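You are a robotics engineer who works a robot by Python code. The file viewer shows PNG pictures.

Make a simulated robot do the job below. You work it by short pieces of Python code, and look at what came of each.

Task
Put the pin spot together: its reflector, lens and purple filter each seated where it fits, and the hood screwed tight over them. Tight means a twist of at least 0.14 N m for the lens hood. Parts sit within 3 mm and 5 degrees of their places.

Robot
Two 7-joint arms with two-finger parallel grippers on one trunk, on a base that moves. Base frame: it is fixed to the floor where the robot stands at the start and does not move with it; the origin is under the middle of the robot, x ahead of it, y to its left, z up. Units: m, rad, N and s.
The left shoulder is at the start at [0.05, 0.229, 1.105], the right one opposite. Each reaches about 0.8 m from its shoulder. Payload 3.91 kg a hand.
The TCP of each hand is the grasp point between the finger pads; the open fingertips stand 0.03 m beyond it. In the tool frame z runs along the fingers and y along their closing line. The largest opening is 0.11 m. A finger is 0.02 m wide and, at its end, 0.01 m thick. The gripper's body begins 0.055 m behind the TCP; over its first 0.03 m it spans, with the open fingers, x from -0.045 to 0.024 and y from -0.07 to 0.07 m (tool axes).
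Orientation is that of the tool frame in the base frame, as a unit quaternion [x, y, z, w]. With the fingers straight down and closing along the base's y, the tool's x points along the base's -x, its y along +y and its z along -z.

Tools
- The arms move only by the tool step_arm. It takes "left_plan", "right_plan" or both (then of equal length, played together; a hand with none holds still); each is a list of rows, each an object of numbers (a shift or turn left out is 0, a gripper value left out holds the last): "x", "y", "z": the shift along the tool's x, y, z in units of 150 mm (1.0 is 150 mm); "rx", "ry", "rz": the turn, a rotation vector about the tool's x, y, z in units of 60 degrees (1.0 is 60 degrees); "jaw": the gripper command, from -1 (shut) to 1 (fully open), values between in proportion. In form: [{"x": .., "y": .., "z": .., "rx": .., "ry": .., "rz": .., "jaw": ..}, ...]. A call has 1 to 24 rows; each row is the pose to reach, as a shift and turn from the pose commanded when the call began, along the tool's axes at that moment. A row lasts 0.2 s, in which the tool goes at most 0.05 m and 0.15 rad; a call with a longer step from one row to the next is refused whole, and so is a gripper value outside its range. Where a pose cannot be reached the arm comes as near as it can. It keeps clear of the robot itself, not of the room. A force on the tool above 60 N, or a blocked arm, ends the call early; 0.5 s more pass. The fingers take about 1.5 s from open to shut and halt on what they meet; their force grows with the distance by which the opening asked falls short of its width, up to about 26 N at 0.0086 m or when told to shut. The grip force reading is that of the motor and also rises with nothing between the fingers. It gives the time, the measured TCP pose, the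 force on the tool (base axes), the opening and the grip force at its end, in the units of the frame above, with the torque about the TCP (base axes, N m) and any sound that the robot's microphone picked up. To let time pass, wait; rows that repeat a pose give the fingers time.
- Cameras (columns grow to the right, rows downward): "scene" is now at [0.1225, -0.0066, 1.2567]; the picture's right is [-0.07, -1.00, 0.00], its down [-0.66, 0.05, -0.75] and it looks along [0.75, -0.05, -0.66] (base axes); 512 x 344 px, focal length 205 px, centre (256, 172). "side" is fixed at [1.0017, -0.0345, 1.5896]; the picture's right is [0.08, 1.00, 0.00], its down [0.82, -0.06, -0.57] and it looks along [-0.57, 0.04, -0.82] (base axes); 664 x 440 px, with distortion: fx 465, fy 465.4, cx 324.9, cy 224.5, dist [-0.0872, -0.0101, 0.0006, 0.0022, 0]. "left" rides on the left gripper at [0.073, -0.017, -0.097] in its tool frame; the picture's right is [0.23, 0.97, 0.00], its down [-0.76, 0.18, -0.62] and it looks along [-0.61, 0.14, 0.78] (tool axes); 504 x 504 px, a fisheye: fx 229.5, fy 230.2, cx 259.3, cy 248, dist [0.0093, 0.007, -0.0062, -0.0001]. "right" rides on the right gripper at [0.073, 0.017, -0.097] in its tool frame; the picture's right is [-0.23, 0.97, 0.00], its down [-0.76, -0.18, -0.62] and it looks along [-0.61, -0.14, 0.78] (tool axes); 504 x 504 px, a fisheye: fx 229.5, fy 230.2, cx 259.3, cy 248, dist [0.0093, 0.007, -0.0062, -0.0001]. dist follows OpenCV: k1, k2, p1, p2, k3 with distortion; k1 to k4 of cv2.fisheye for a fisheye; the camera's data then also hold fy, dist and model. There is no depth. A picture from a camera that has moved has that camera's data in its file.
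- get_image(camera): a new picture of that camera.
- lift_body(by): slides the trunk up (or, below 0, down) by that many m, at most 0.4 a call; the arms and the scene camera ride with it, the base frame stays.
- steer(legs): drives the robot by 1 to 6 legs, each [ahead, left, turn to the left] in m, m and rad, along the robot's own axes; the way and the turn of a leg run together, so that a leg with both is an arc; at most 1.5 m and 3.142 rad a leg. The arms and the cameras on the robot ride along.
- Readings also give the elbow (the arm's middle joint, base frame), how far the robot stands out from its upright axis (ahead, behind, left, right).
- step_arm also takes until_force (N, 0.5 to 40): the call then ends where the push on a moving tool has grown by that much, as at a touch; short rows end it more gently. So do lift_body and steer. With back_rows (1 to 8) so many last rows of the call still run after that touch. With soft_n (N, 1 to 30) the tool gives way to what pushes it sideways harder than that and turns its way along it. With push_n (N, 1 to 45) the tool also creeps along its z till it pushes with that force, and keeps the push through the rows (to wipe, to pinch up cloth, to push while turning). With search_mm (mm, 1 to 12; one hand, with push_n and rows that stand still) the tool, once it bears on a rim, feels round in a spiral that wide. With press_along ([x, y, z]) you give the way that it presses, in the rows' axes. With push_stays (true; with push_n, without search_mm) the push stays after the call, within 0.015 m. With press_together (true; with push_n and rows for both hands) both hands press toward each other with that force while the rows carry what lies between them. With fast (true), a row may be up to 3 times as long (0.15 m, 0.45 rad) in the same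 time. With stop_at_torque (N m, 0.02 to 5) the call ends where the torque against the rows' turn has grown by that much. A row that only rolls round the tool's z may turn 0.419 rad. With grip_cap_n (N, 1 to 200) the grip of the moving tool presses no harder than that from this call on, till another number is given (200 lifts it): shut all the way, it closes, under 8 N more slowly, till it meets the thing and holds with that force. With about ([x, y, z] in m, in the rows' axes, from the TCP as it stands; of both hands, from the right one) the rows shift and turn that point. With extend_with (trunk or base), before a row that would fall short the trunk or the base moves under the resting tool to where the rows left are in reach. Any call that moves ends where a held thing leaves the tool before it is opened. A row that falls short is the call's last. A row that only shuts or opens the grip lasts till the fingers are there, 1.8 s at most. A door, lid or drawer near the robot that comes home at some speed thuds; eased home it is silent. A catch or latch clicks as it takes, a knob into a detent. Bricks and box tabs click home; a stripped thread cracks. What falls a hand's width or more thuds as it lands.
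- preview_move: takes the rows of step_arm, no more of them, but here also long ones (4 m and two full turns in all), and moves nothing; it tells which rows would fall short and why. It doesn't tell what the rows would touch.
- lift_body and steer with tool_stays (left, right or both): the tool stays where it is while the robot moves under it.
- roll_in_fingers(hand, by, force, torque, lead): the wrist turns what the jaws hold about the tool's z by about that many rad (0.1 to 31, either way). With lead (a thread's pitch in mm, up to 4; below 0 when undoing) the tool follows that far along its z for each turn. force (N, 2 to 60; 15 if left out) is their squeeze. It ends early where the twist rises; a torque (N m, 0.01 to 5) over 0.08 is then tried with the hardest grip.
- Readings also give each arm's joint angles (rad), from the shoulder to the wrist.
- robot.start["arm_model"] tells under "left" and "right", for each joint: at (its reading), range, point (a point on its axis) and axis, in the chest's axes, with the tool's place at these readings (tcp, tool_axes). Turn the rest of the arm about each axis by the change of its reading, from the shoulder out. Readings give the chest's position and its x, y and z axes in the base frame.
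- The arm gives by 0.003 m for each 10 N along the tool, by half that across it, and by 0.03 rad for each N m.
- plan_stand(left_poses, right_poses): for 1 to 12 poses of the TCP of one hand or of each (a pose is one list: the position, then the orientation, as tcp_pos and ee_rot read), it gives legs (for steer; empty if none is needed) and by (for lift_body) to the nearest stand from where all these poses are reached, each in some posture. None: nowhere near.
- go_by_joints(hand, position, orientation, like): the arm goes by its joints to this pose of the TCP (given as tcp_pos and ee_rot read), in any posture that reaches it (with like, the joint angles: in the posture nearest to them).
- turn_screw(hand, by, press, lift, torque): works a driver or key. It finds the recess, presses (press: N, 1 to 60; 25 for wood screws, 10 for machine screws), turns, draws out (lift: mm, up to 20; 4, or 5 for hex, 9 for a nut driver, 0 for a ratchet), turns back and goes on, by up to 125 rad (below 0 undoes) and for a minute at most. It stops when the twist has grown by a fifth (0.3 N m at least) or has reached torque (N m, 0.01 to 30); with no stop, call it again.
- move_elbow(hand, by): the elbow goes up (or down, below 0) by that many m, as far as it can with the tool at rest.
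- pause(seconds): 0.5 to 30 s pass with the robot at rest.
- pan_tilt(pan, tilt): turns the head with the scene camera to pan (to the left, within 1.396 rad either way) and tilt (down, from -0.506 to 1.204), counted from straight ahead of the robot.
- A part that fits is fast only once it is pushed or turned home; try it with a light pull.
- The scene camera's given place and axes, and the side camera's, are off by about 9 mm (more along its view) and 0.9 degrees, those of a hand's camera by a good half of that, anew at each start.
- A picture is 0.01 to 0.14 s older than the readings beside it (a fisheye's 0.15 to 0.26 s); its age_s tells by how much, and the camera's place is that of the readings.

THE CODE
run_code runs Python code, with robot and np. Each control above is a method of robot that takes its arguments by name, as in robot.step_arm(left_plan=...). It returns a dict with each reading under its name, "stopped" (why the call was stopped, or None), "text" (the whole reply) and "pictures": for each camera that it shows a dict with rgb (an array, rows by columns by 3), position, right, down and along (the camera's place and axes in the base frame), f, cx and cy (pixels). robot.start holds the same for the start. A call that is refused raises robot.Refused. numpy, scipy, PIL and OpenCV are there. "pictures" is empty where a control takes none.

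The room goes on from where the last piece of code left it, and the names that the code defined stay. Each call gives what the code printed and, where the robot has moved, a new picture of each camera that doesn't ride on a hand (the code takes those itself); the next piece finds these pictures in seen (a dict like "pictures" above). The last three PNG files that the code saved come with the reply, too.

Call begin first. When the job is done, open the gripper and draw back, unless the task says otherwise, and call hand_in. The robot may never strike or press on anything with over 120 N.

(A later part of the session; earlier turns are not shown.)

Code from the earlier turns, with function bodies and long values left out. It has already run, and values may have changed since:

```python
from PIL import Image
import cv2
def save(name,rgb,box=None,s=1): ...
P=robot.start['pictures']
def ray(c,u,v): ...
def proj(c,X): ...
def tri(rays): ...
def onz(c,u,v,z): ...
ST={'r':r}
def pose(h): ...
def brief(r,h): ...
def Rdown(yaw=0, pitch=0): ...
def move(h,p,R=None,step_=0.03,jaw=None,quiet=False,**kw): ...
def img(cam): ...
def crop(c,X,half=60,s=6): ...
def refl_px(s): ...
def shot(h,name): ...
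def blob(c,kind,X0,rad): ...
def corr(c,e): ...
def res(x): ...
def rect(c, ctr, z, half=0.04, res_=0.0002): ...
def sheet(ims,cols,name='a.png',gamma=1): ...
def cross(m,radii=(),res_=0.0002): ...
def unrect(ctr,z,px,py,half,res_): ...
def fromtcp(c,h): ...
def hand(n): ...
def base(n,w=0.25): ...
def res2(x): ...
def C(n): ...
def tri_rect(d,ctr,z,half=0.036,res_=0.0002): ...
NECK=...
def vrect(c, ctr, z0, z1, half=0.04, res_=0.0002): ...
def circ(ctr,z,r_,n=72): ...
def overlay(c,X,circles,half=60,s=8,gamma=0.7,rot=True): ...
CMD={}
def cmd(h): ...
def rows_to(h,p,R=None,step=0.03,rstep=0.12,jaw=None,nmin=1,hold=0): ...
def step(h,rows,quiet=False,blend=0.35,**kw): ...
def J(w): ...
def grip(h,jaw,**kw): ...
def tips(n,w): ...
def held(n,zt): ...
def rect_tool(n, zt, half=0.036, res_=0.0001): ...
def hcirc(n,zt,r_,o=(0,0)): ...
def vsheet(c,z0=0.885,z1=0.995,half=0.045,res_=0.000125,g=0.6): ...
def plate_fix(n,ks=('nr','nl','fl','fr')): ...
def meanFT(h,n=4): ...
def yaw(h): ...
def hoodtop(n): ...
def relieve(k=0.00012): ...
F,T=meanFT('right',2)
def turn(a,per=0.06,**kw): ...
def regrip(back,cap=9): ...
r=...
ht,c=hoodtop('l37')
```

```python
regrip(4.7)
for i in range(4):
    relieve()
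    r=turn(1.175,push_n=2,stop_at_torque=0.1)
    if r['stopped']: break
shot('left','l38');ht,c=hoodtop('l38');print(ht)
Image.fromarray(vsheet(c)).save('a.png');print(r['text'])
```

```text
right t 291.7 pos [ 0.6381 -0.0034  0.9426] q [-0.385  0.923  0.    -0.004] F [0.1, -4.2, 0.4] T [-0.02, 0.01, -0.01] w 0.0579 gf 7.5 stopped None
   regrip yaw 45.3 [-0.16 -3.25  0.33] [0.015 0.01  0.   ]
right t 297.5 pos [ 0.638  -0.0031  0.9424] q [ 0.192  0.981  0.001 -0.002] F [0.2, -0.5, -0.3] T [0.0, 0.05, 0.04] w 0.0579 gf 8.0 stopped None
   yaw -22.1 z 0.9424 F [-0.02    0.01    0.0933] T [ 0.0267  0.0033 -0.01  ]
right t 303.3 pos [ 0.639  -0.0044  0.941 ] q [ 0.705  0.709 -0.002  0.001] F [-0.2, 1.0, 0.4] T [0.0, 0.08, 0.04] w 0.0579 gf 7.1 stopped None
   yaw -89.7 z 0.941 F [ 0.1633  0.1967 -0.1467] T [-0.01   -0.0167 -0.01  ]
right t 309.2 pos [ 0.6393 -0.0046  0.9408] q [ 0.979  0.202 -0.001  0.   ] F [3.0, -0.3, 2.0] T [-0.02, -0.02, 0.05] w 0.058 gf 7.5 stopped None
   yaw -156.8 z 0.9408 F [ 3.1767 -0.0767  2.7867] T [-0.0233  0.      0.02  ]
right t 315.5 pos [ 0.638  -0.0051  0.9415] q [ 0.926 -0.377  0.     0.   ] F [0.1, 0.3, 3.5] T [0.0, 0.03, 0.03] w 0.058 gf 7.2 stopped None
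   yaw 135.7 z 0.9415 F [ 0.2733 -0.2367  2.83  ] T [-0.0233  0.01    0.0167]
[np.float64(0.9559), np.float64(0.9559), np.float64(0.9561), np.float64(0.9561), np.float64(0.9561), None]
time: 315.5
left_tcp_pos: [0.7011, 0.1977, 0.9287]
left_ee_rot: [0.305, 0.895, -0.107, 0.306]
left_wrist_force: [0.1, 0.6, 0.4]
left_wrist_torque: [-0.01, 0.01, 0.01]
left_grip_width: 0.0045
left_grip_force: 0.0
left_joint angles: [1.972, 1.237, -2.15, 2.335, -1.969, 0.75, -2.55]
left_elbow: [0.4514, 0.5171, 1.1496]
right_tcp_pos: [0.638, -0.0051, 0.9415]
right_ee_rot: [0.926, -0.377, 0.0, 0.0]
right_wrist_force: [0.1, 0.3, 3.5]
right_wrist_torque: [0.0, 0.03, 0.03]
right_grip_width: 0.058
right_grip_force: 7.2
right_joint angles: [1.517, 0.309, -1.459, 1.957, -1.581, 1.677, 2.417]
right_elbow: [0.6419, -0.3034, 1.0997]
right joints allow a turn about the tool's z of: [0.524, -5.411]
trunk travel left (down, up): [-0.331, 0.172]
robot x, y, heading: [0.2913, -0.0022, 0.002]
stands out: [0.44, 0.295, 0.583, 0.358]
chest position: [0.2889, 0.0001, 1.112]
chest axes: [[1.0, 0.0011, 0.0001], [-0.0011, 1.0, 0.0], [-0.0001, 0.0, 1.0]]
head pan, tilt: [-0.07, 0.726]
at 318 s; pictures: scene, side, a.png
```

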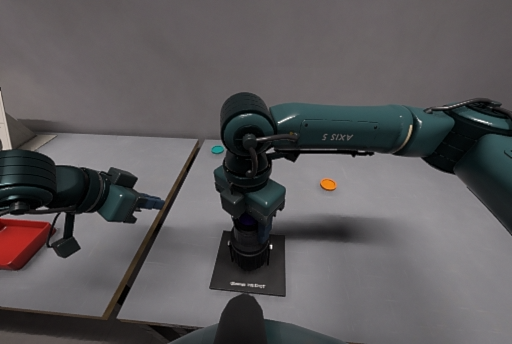

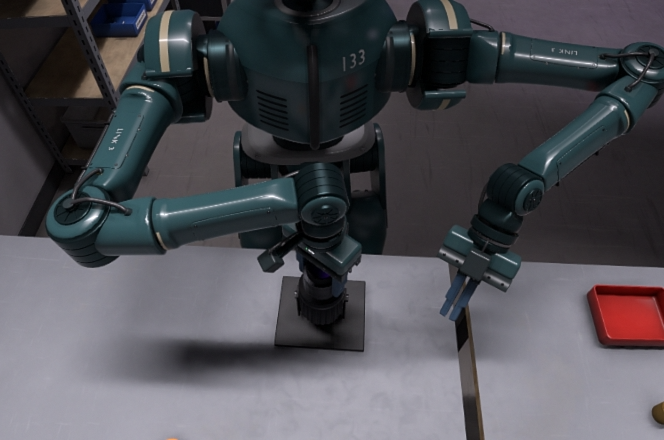

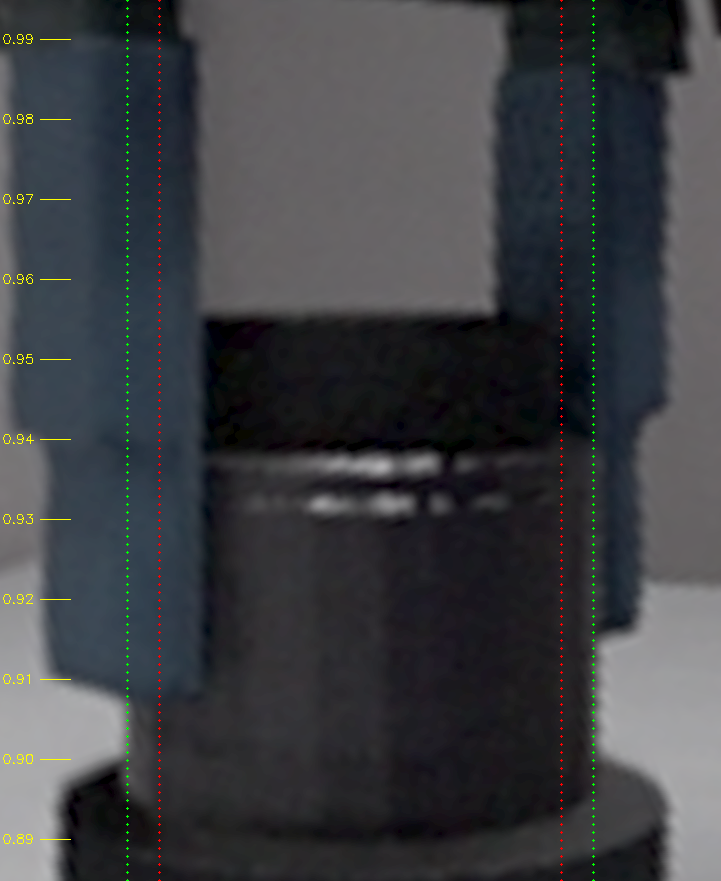

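```python
regrip(4.7)
for i in range(4):
    relieve()
    r=turn(1.175,per=0.05,push_n=2,stop_at_torque=0.1)
    if r['stopped']: break
shot('left','l39');ht,c=hoodtop('l39');print(ht)
Image.fromarray(vsheet(c)).save('a.png');print(r['text'])
```

```text
right t 324.7 pos [ 0.6373 -0.0033  0.94  ] q [-0.384  0.923 -0.001  0.   ] F [-1.4, 1.8, -0.6] T [-0.07, 0.03, -0.01] w 0.0582 gf 7.9 stopped None
   regrip yaw 45.2 [-0.165  0.44  -0.05 ] [0.015 0.015 0.005]
right t 330.9 pos [ 0.6373 -0.0032  0.9397] q [0.192 0.981 0.    0.   ] F [-0.9, 3.4, 1.7] T [-0.04, -0.01, 0.04] w 0.0581 gf 7.2 stopped None
   yaw -22.3 z 0.9397 F [0.3233 3.0433 1.76  ] T [-0.0433  0.0267  0.0167]
right t 338.0 pos [ 0.6369 -0.0044  0.9389] q [0.703 0.711 0.    0.   ] F [-3.1, 0.0, 0.6] T [-0.04, -0.05, 0.02] w 0.0581 gf 7.3 stopped None
   yaw -89.4 z 0.9389 F [-2.9067  0.05    0.52  ] T [-0.0033 -0.03    0.0167]
right t 344.8 pos [ 0.6369 -0.0045  0.9385] q [ 0.979  0.203 -0.001 -0.001] F [0.5, 0.6, 3.0] T [0.04, 0.02, -0.01] w 0.0576 gf 7.9 stopped None
   yaw -156.6 z 0.9385 F [0.0133 0.3333 2.7833] T [0.0067 0.0033 0.02  ]
right t 350.4 pos [ 0.6382 -0.0048  0.9396] q [ 0.982 -0.19  -0.002  0.   ] F [-0.3, -0.1, -0.2] T [-0.02, 0.03, -0.01] w 0.0573 gf 6.7 stopped stopped in row 17 (right hand): the torque grew by the amount asked; the commanded pose is now the measured one
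   yaw 158.1 z 0.9396 F [-0.0933  0.2267  0.1633] T [ 0.0033 -0.0067 -0.02  ]
[None, None, np.float64(0.9554), np.float64(0.9556), None, None]
time: 350.4
left_tcp_pos: [0.7011, 0.1978, 0.9286]
left_ee_rot: [0.305, 0.895, -0.107, 0.306]
left_wrist_force: [-0.7, -0.1, -0.1]
left_wrist_torque: [0.03, 0.0, 0.01]
left_grip_width: 0.0045
left_grip_force: 0.1
left_joint angles: [1.972, 1.237, -2.149, 2.335, -1.967, 0.75, -2.55]
left_elbow: [0.4514, 0.5171, 1.1496]
right_tcp_pos: [0.6382, -0.0048, 0.9396]
right_ee_rot: [0.982, -0.19, -0.002, 0.0]
right_wrist_force: [-0.3, -0.1, -0.2]
right_wrist_torque: [-0.02, 0.03, -0.01]
right_grip_width: 0.0573
right_grip_force: 6.7
right_joint angles: [1.477, 0.304, -1.426, 1.957, -1.607, 1.71, 2.026]
right_elbow: [0.6427, -0.3015, 1.0835]
right joints allow a turn about the tool's z of: [0.873, -4.887]
trunk travel left (down, up): [-0.333, 0.17]
robot x, y, heading: [0.2913, -0.0022, 0.002]
stands out: [0.44, 0.295, 0.583, 0.357]
chest position: [0.2889, 0.0002, 1.1119]
chest axes: [[1.0, 0.0011, 0.0001], [-0.0011, 1.0, -0.0001], [-0.0001, 0.0001, 1.0]]
head pan, tilt: [-0.07, 0.726]
stopped in row 17 (right hand): the torque grew by the amount asked; the commanded pose is now the measured one
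at 352 s; pictures: scene, side, a.png
```

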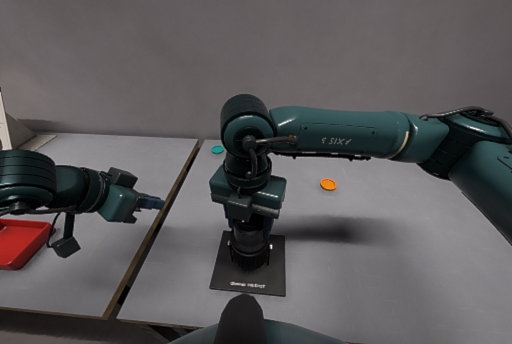

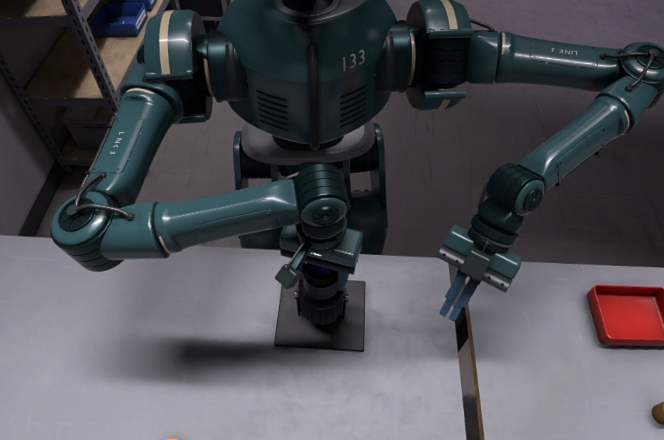

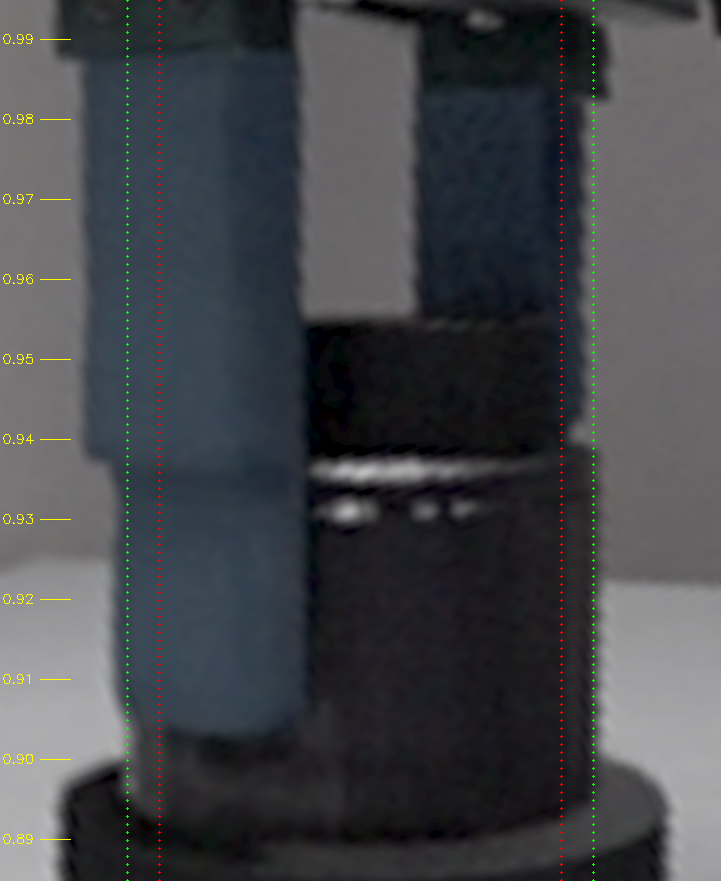

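```python
F,T0=meanFT('right',8);print('zero',F,T0)
tot=0
for i in range(14):
    d=0.006
    r=step('right',[{'rz':d/2/(np.pi/3)},{'rz':d/(np.pi/3)}],quiet=True);tot+=d
    F,T=meanFT('right',6)
    print(round(tot,3),'yaw %.2f'%yaw('right'),'j7',ST['r']['right_joint angles'][6],'F',F,'T',T,'w',ST['r']['right_grip_width'],r['stopped'])
    if T[2]>0.185 or r['stopped']: break
print(ST['r']['text'])
```

```text
zero [ 0.0025  0.1175 -0.0325] [-0.0013  0.0025  0.0012]
0.006 yaw 157.74 j7 2.033 F [ 0.0167 -0.0033  0.1083] T [ 0.0033 -0.0017  0.0917] w 0.0572 None
0.012 yaw 157.74 j7 2.03 F [-1.7667  2.4767  0.1283] T [-0.0217 -0.0017  0.0767] w 0.0572 None
0.018 yaw 157.27 j7 2.042 F [-0.4917  0.0967 -0.1967] T [-0.0117  0.0017  0.1233] w 0.0572 None
0.024 yaw 157.04 j7 2.047 F [0.13   0.0383 0.0683] T [ 0.0133 -0.0017  0.1467] w 0.0572 None
0.03 yaw 156.68 j7 2.051 F [ 0.0333 -0.145   0.005 ] T [0.     0.01   0.1333] w 0.0572 None
0.036 yaw 156.46 j7 2.056 F [ 0.1333 -0.055   0.0817] T [-0.0083  0.01    0.1417] w 0.0572 None
0.042 yaw 156.10 j7 2.063 F [ 0.0617 -0.13    0.0433] T [ 0.0117 -0.0067  0.1583] w 0.0572 None
0.048 yaw 155.76 j7 2.068 F [ 0.1367 -0.1333  0.0017] T [-0.0033  0.0017  0.145 ] w 0.0572 None
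0.054 yaw 155.51 j7 2.073 F [ 0.2033  0.3783 -0.0617] T [0.0033 0.0017 0.1467] w 0.0572 None
0.06 yaw 154.93 j7 2.079 F [-2.6383  0.0867  0.0517] T [ 0.     -0.0083  0.1567] w 0.0572 None
0.066 yaw 154.82 j7 2.084 F [-0.0967  0.0233 -0.03  ] T [ 0.0067 -0.0133  0.145 ] w 0.0572 None
0.072 yaw 154.46 j7 2.093 F [ 0.12   -0.1683  0.0617] T [ 0.0133 -0.0117  0.17  ] w 0.0575 None
0.078 yaw 154.12 j7 2.098 F [ 0.185  -0.0067 -0.1417] T [ 0.0217 -0.015   0.1533] w 0.0575 None
0.084 yaw 153.65 j7 2.105 F [ 0.0367 -0.075  -0.06  ] T [ 0.0017 -0.0283  0.15  ] w 0.0575 None
time: 406.4
left_tcp_pos: [0.7012, 0.1977, 0.9286]
left_ee_rot: [0.305, 0.895, -0.107, 0.306]
left_wrist_force: [-0.2, 0.6, -0.3]
left_mean force: [0.19, 0.42, 0.06]
left_wrist_torque: [0.02, 0.03, 0.01]
left_grip_width: 0.0045
left_grip_force: 0.0
left_joint angles: [1.972, 1.237, -2.15, 2.335, -1.967, 0.75, -2.55]
left_elbow: [0.4514, 0.5171, 1.1496]
right_tcp_pos: [0.6382, -0.0049, 0.9396]
right_ee_rot: [0.974, -0.228, -0.001, -0.002]
right_wrist_force: [0.9, 0.0, -0.3]
right_mean force: [-0.15, -0.4, -0.33]
right_wrist_torque: [0.0, -0.04, 0.14]
right_grip_width: 0.0575
right_grip_force: 7.0
right_joint angles: [1.475, 0.305, -1.424, 1.96, -1.609, 1.709, 2.105]
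right_elbow: [0.6392, -0.3035, 1.0874]
trunk travel left (down, up): [-0.333, 0.17]
robot x, y, heading: [0.2913, -0.0022, 0.002]
stands out: [0.44, 0.295, 0.583, 0.358]
chest position: [0.289, 0.0001, 1.1119]
chest axes: [[1.0, 0.0011, 0.0], [-0.0011, 1.0, 0.0], [0.0, 0.0, 1.0]]
head pan, tilt: [-0.07, 0.726]
at 406 s; pictures: scene, side
```

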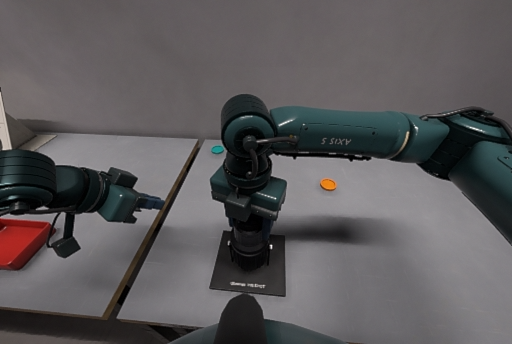

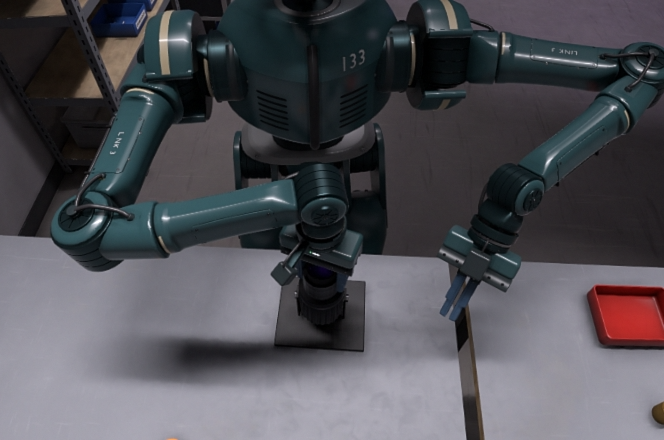

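```python
def side_corners():
    out=[]
    for s in (P['side'],img('side')):
        g=cv2.cvtColor(s['rgb'],cv2.COLOR_RGB2GRAY)
        out.append(cv2.cornerSubPix(g,np.array([[[274.5,344.5]],[[363,350]],[[364.5,281.5]]],np.float32),(4,4),(-1,-1),(3,40,0.001))[:,0])
    return (out[1]-out[0]).round(2).tolist()
print(side_corners())
r=grip('right',-1,grip_cap_n=18)
F,T=meanFT('right',6);print(F,T)
for i in range(12):
    d=0.02
    r=step('right',[{'rz':d*(k+1)/4/(np.pi/3)} for k in range(4)],quiet=True,stop_at_torque=0.25);tot+=d
    F,T=meanFT('right',6)
    print(round(tot,3),'yaw %.2f'%yaw('right'),'F',F,'T',T,'w',ST['r']['right_grip_width'],r['stopped'])
    if T[2]>0.195 or r['stopped']: break
print(side_corners());print(r['text'])
```

```text
[[0.12999999523162842, -2.299999952316284], [0.009999999776482582, 0.07999999821186066], [0.23000000417232513, 0.2199999988079071]]
right t 407.1 pos [ 0.6382 -0.0049  0.9396] q [ 0.973 -0.229 -0.001 -0.003] F [-0.2, -1.2, 0.4] T [0.01, 0.01, 0.03] w 0.0571 gf 15.2 stopped None
[ 0.1533  0.0333 -0.0017] [-0.0083  0.005   0.0183]
0.104 yaw 152.57 F [ 0.2983  0.0533 -0.1617] T [-0.005   0.0117  0.18  ] w 0.0571 None
0.124 yaw 151.51 F [ 0.25   -0.04    0.0617] T [-0.0017 -0.0117  0.1683] w 0.0571 None
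0.144 yaw 150.20 F [-2.4133 -0.1367 -0.015 ] T [-0.0083 -0.0383  0.2033] w 0.0571 None
[[0.1599999964237213, -2.299999952316284], [0.019999999552965164, 0.07999999821186066], [0.20000000298023224, 0.18000000715255737]]
time: 419.2
left_tcp_pos: [0.7011, 0.1977, 0.9287]
left_ee_rot: [0.305, 0.895, -0.107, 0.306]
left_wrist_force: [0.5, 0.2, -0.3]
left_wrist_torque: [-0.01, 0.0, 0.0]
left_grip_width: 0.0045
left_grip_force: 0.0
left_joint angles: [1.972, 1.237, -2.15, 2.335, -1.967, 0.75, -2.55]
left_elbow: [0.4514, 0.5171, 1.1496]
right_tcp_pos: [0.6382, -0.0049, 0.9396]
right_ee_rot: [0.967, -0.255, -0.001, -0.002]
right_wrist_force: [-2.3, 0.4, 0.5]
right_wrist_torque: [0.01, -0.01, 0.19]
right_grip_width: 0.0571
right_grip_force: 15.0
right_joint angles: [1.475, 0.305, -1.424, 1.958, -1.611, 1.71, 2.162]
right_elbow: [0.6392, -0.3035, 1.0874]
right joints allow a turn about the tool's z of: [0.873, -5.061]
trunk travel left (down, up): [-0.333, 0.17]
robot x, y, heading: [0.2913, -0.0022, 0.002]
stands out: [0.44, 0.295, 0.583, 0.358]
chest position: [0.2889, 0.0001, 1.1119]
chest axes: [[1.0, 0.0011, 0.0001], [-0.0011, 1.0, 0.0], [-0.0001, 0.0, 1.0]]
head pan, tilt: [-0.07, 0.726]
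at 422 s; pictures: scene, side
```

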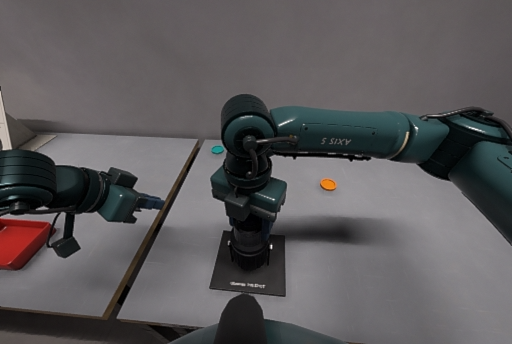

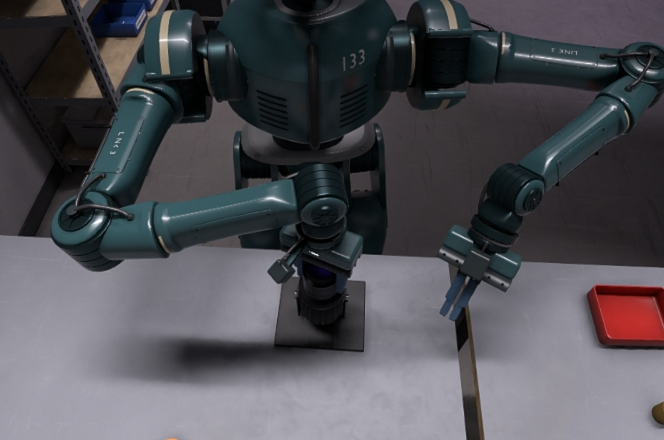

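```python
relieve()
r=step('right',[{'rz':0.02*(k+1)/4/(np.pi/3)} for k in range(4)],quiet=True,stop_at_torque=0.25)
F,T=meanFT('right',14);print('final',F,T,r['stopped'],yaw('right'))
r=step('right',[{'rz':-0.006/(np.pi/3)}]*2,quiet=True)
print(meanFT('right',4))
r=step('right',[{'jaw':J(0.064)},{'jaw':J(0.072)},{'jaw':J(0.085)},{'jaw':J(0.085)}])
print('open',meanFT('right',8))
CMD['right']=pose('right');p,R=pose('right')
r=move('right',[p[0],p[1],1.02],R,step_=0.012)
shot('right','r38');shot('left','l40');ht,c=hoodtop('l40');print(ht)
Image.fromarray(vsheet(c)).save('a.png')
crop(C('r38'),NECK+[0,0,0.03],55,8).save('b.png')
```

```text
final [0.3457 3.1293 0.085 ] [-0.0429 -0.0007  0.2243] None 149.36938267550698
(array([0.4375, 3.26  , 0.0125]), array([-0.03  ,  0.025 ,  0.2175]))
right t 434.9 pos [ 0.6378 -0.0058  0.9387] q [ 0.964 -0.264 -0.001 -0.002] F [0.1, 0.0, 0.6] T [-0.01, 0.01, -0.03] w 0.0854 gf 0.1 stopped None
open (array([-0.04 , -0.04 , -0.055]), array([-0.0037,  0.0063,  0.0062]))
right t 440.8 pos [ 0.6376 -0.0035  1.0194] q [ 0.964 -0.264 -0.001 -0.002] F [0.3, -0.3, -0.2] T [0.0, 0.03, 0.0] w 0.0854 gf 0.0 stopped None
[np.float64(0.9552), np.float64(0.9554), np.float64(0.9554), np.float64(0.9554), np.float64(0.9555), np.float64(0.9552)]
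at 442 s; pictures: scene, side, a.png, b.png
```

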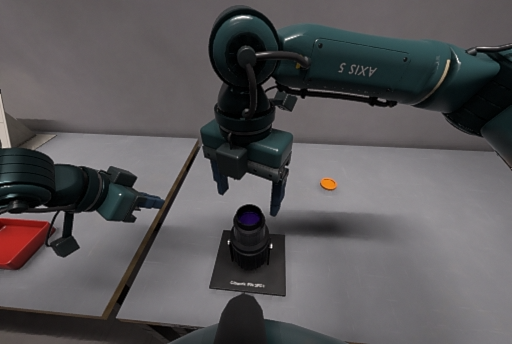

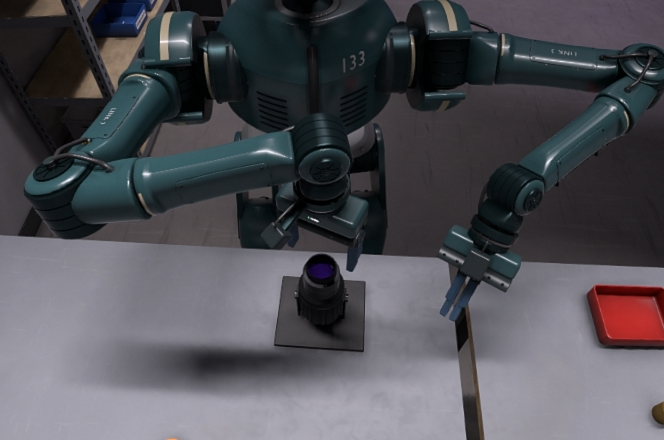

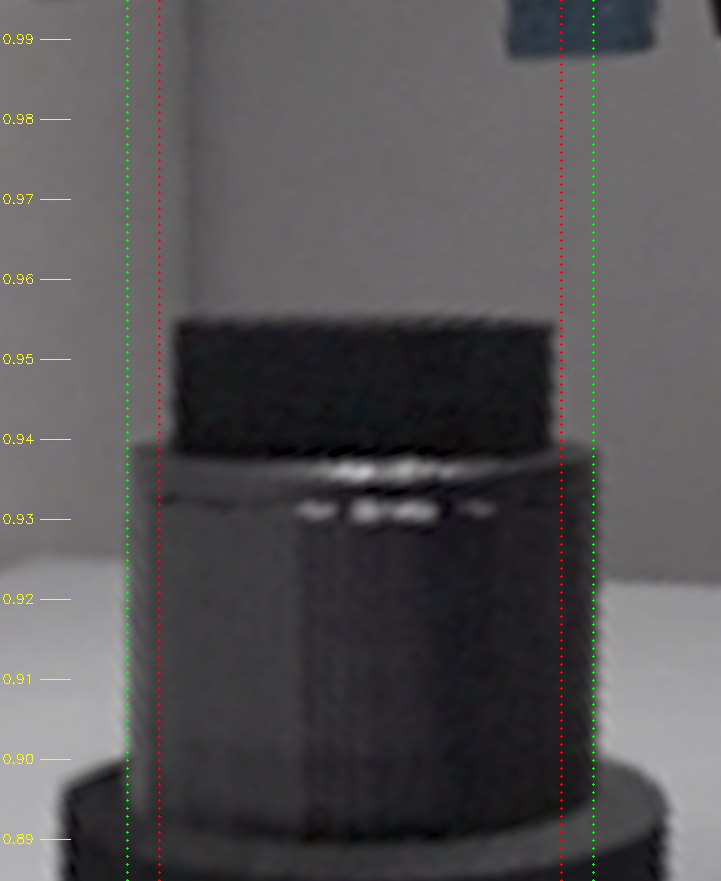

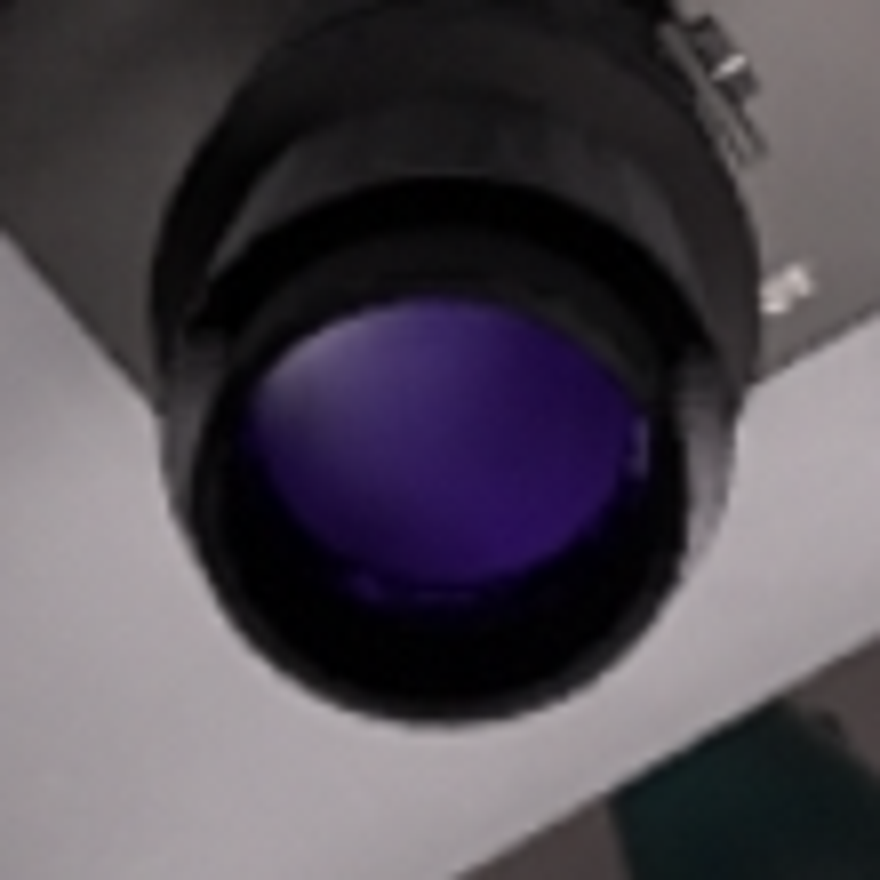

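```python
p,R=cmd('right')
r=move('right',[0.63,-0.22,1.05],R,jaw=1,grip_cap_n=200)
r=move('left',[0.70,0.26,1.03],Rdown(-10,-10),jaw=1)
r=robot.pause(seconds=2);ST['r']=r;brief(r,'left');brief(r,'right')
s=img('side');save('a.png',s['rgb'],(190,230,450,440),4)
print(side_corners())
```

```text
right t 443.8 pos [ 0.6279 -0.2186  1.051 ] q [ 0.965 -0.264 -0.001 -0.003] F [0.3, 0.3, -0.7] T [0.0, 0.02, 0.0] w 0.11 gf 0.1 stopped None
left t 445.4 pos [0.6975 0.2596 1.0303] q [ 0.087  0.993 -0.009  0.082] F [-0.4, 0.4, -0.2] T [0.04, -0.01, -0.01] w 0.1099 gf 0.0 stopped None
left t 447.4 pos [0.6978 0.2594 1.0299] q [ 0.087  0.993 -0.008  0.083] F [0.5, -0.4, -0.4] T [0.0, -0.01, -0.01] w 0.1099 gf 0.1 stopped None
right t 447.4 pos [ 0.628  -0.2184  1.0509] q [ 0.964 -0.264 -0.001 -0.002] F [0.2, 0.3, 0.3] T [0.0, 0.0, 0.02] w 0.11 gf 0.1 stopped None
[[-0.009999999776482582, -0.03999999910593033], [-0.0, 0.15000000596046448], [0.3700000047683716, 0.4000000059604645]]
at 447 s; pictures: scene, side, a.png
```

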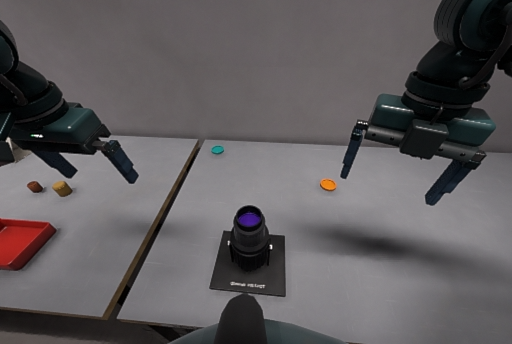

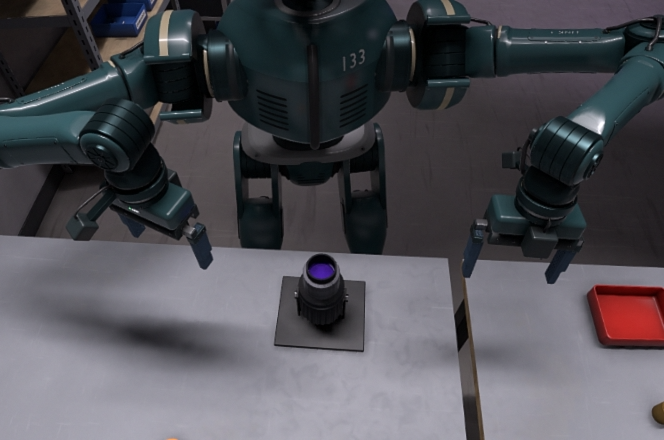

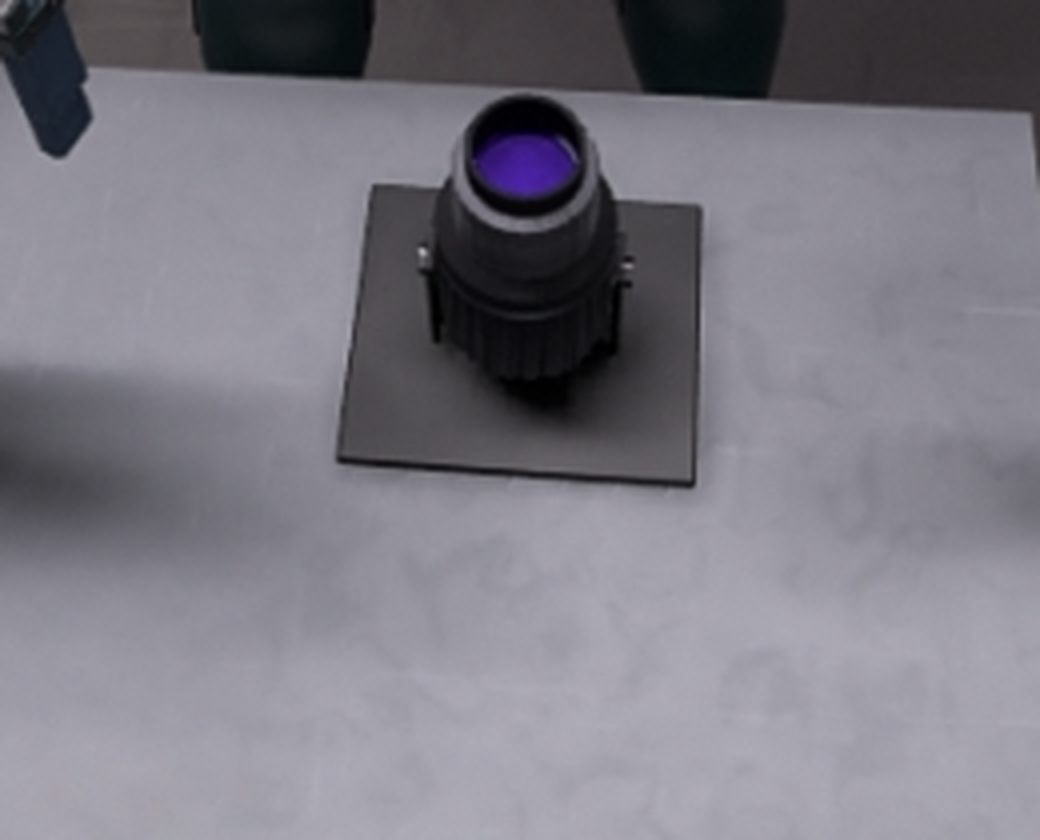

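Request:
hand_in()

```text
Handed in.
```

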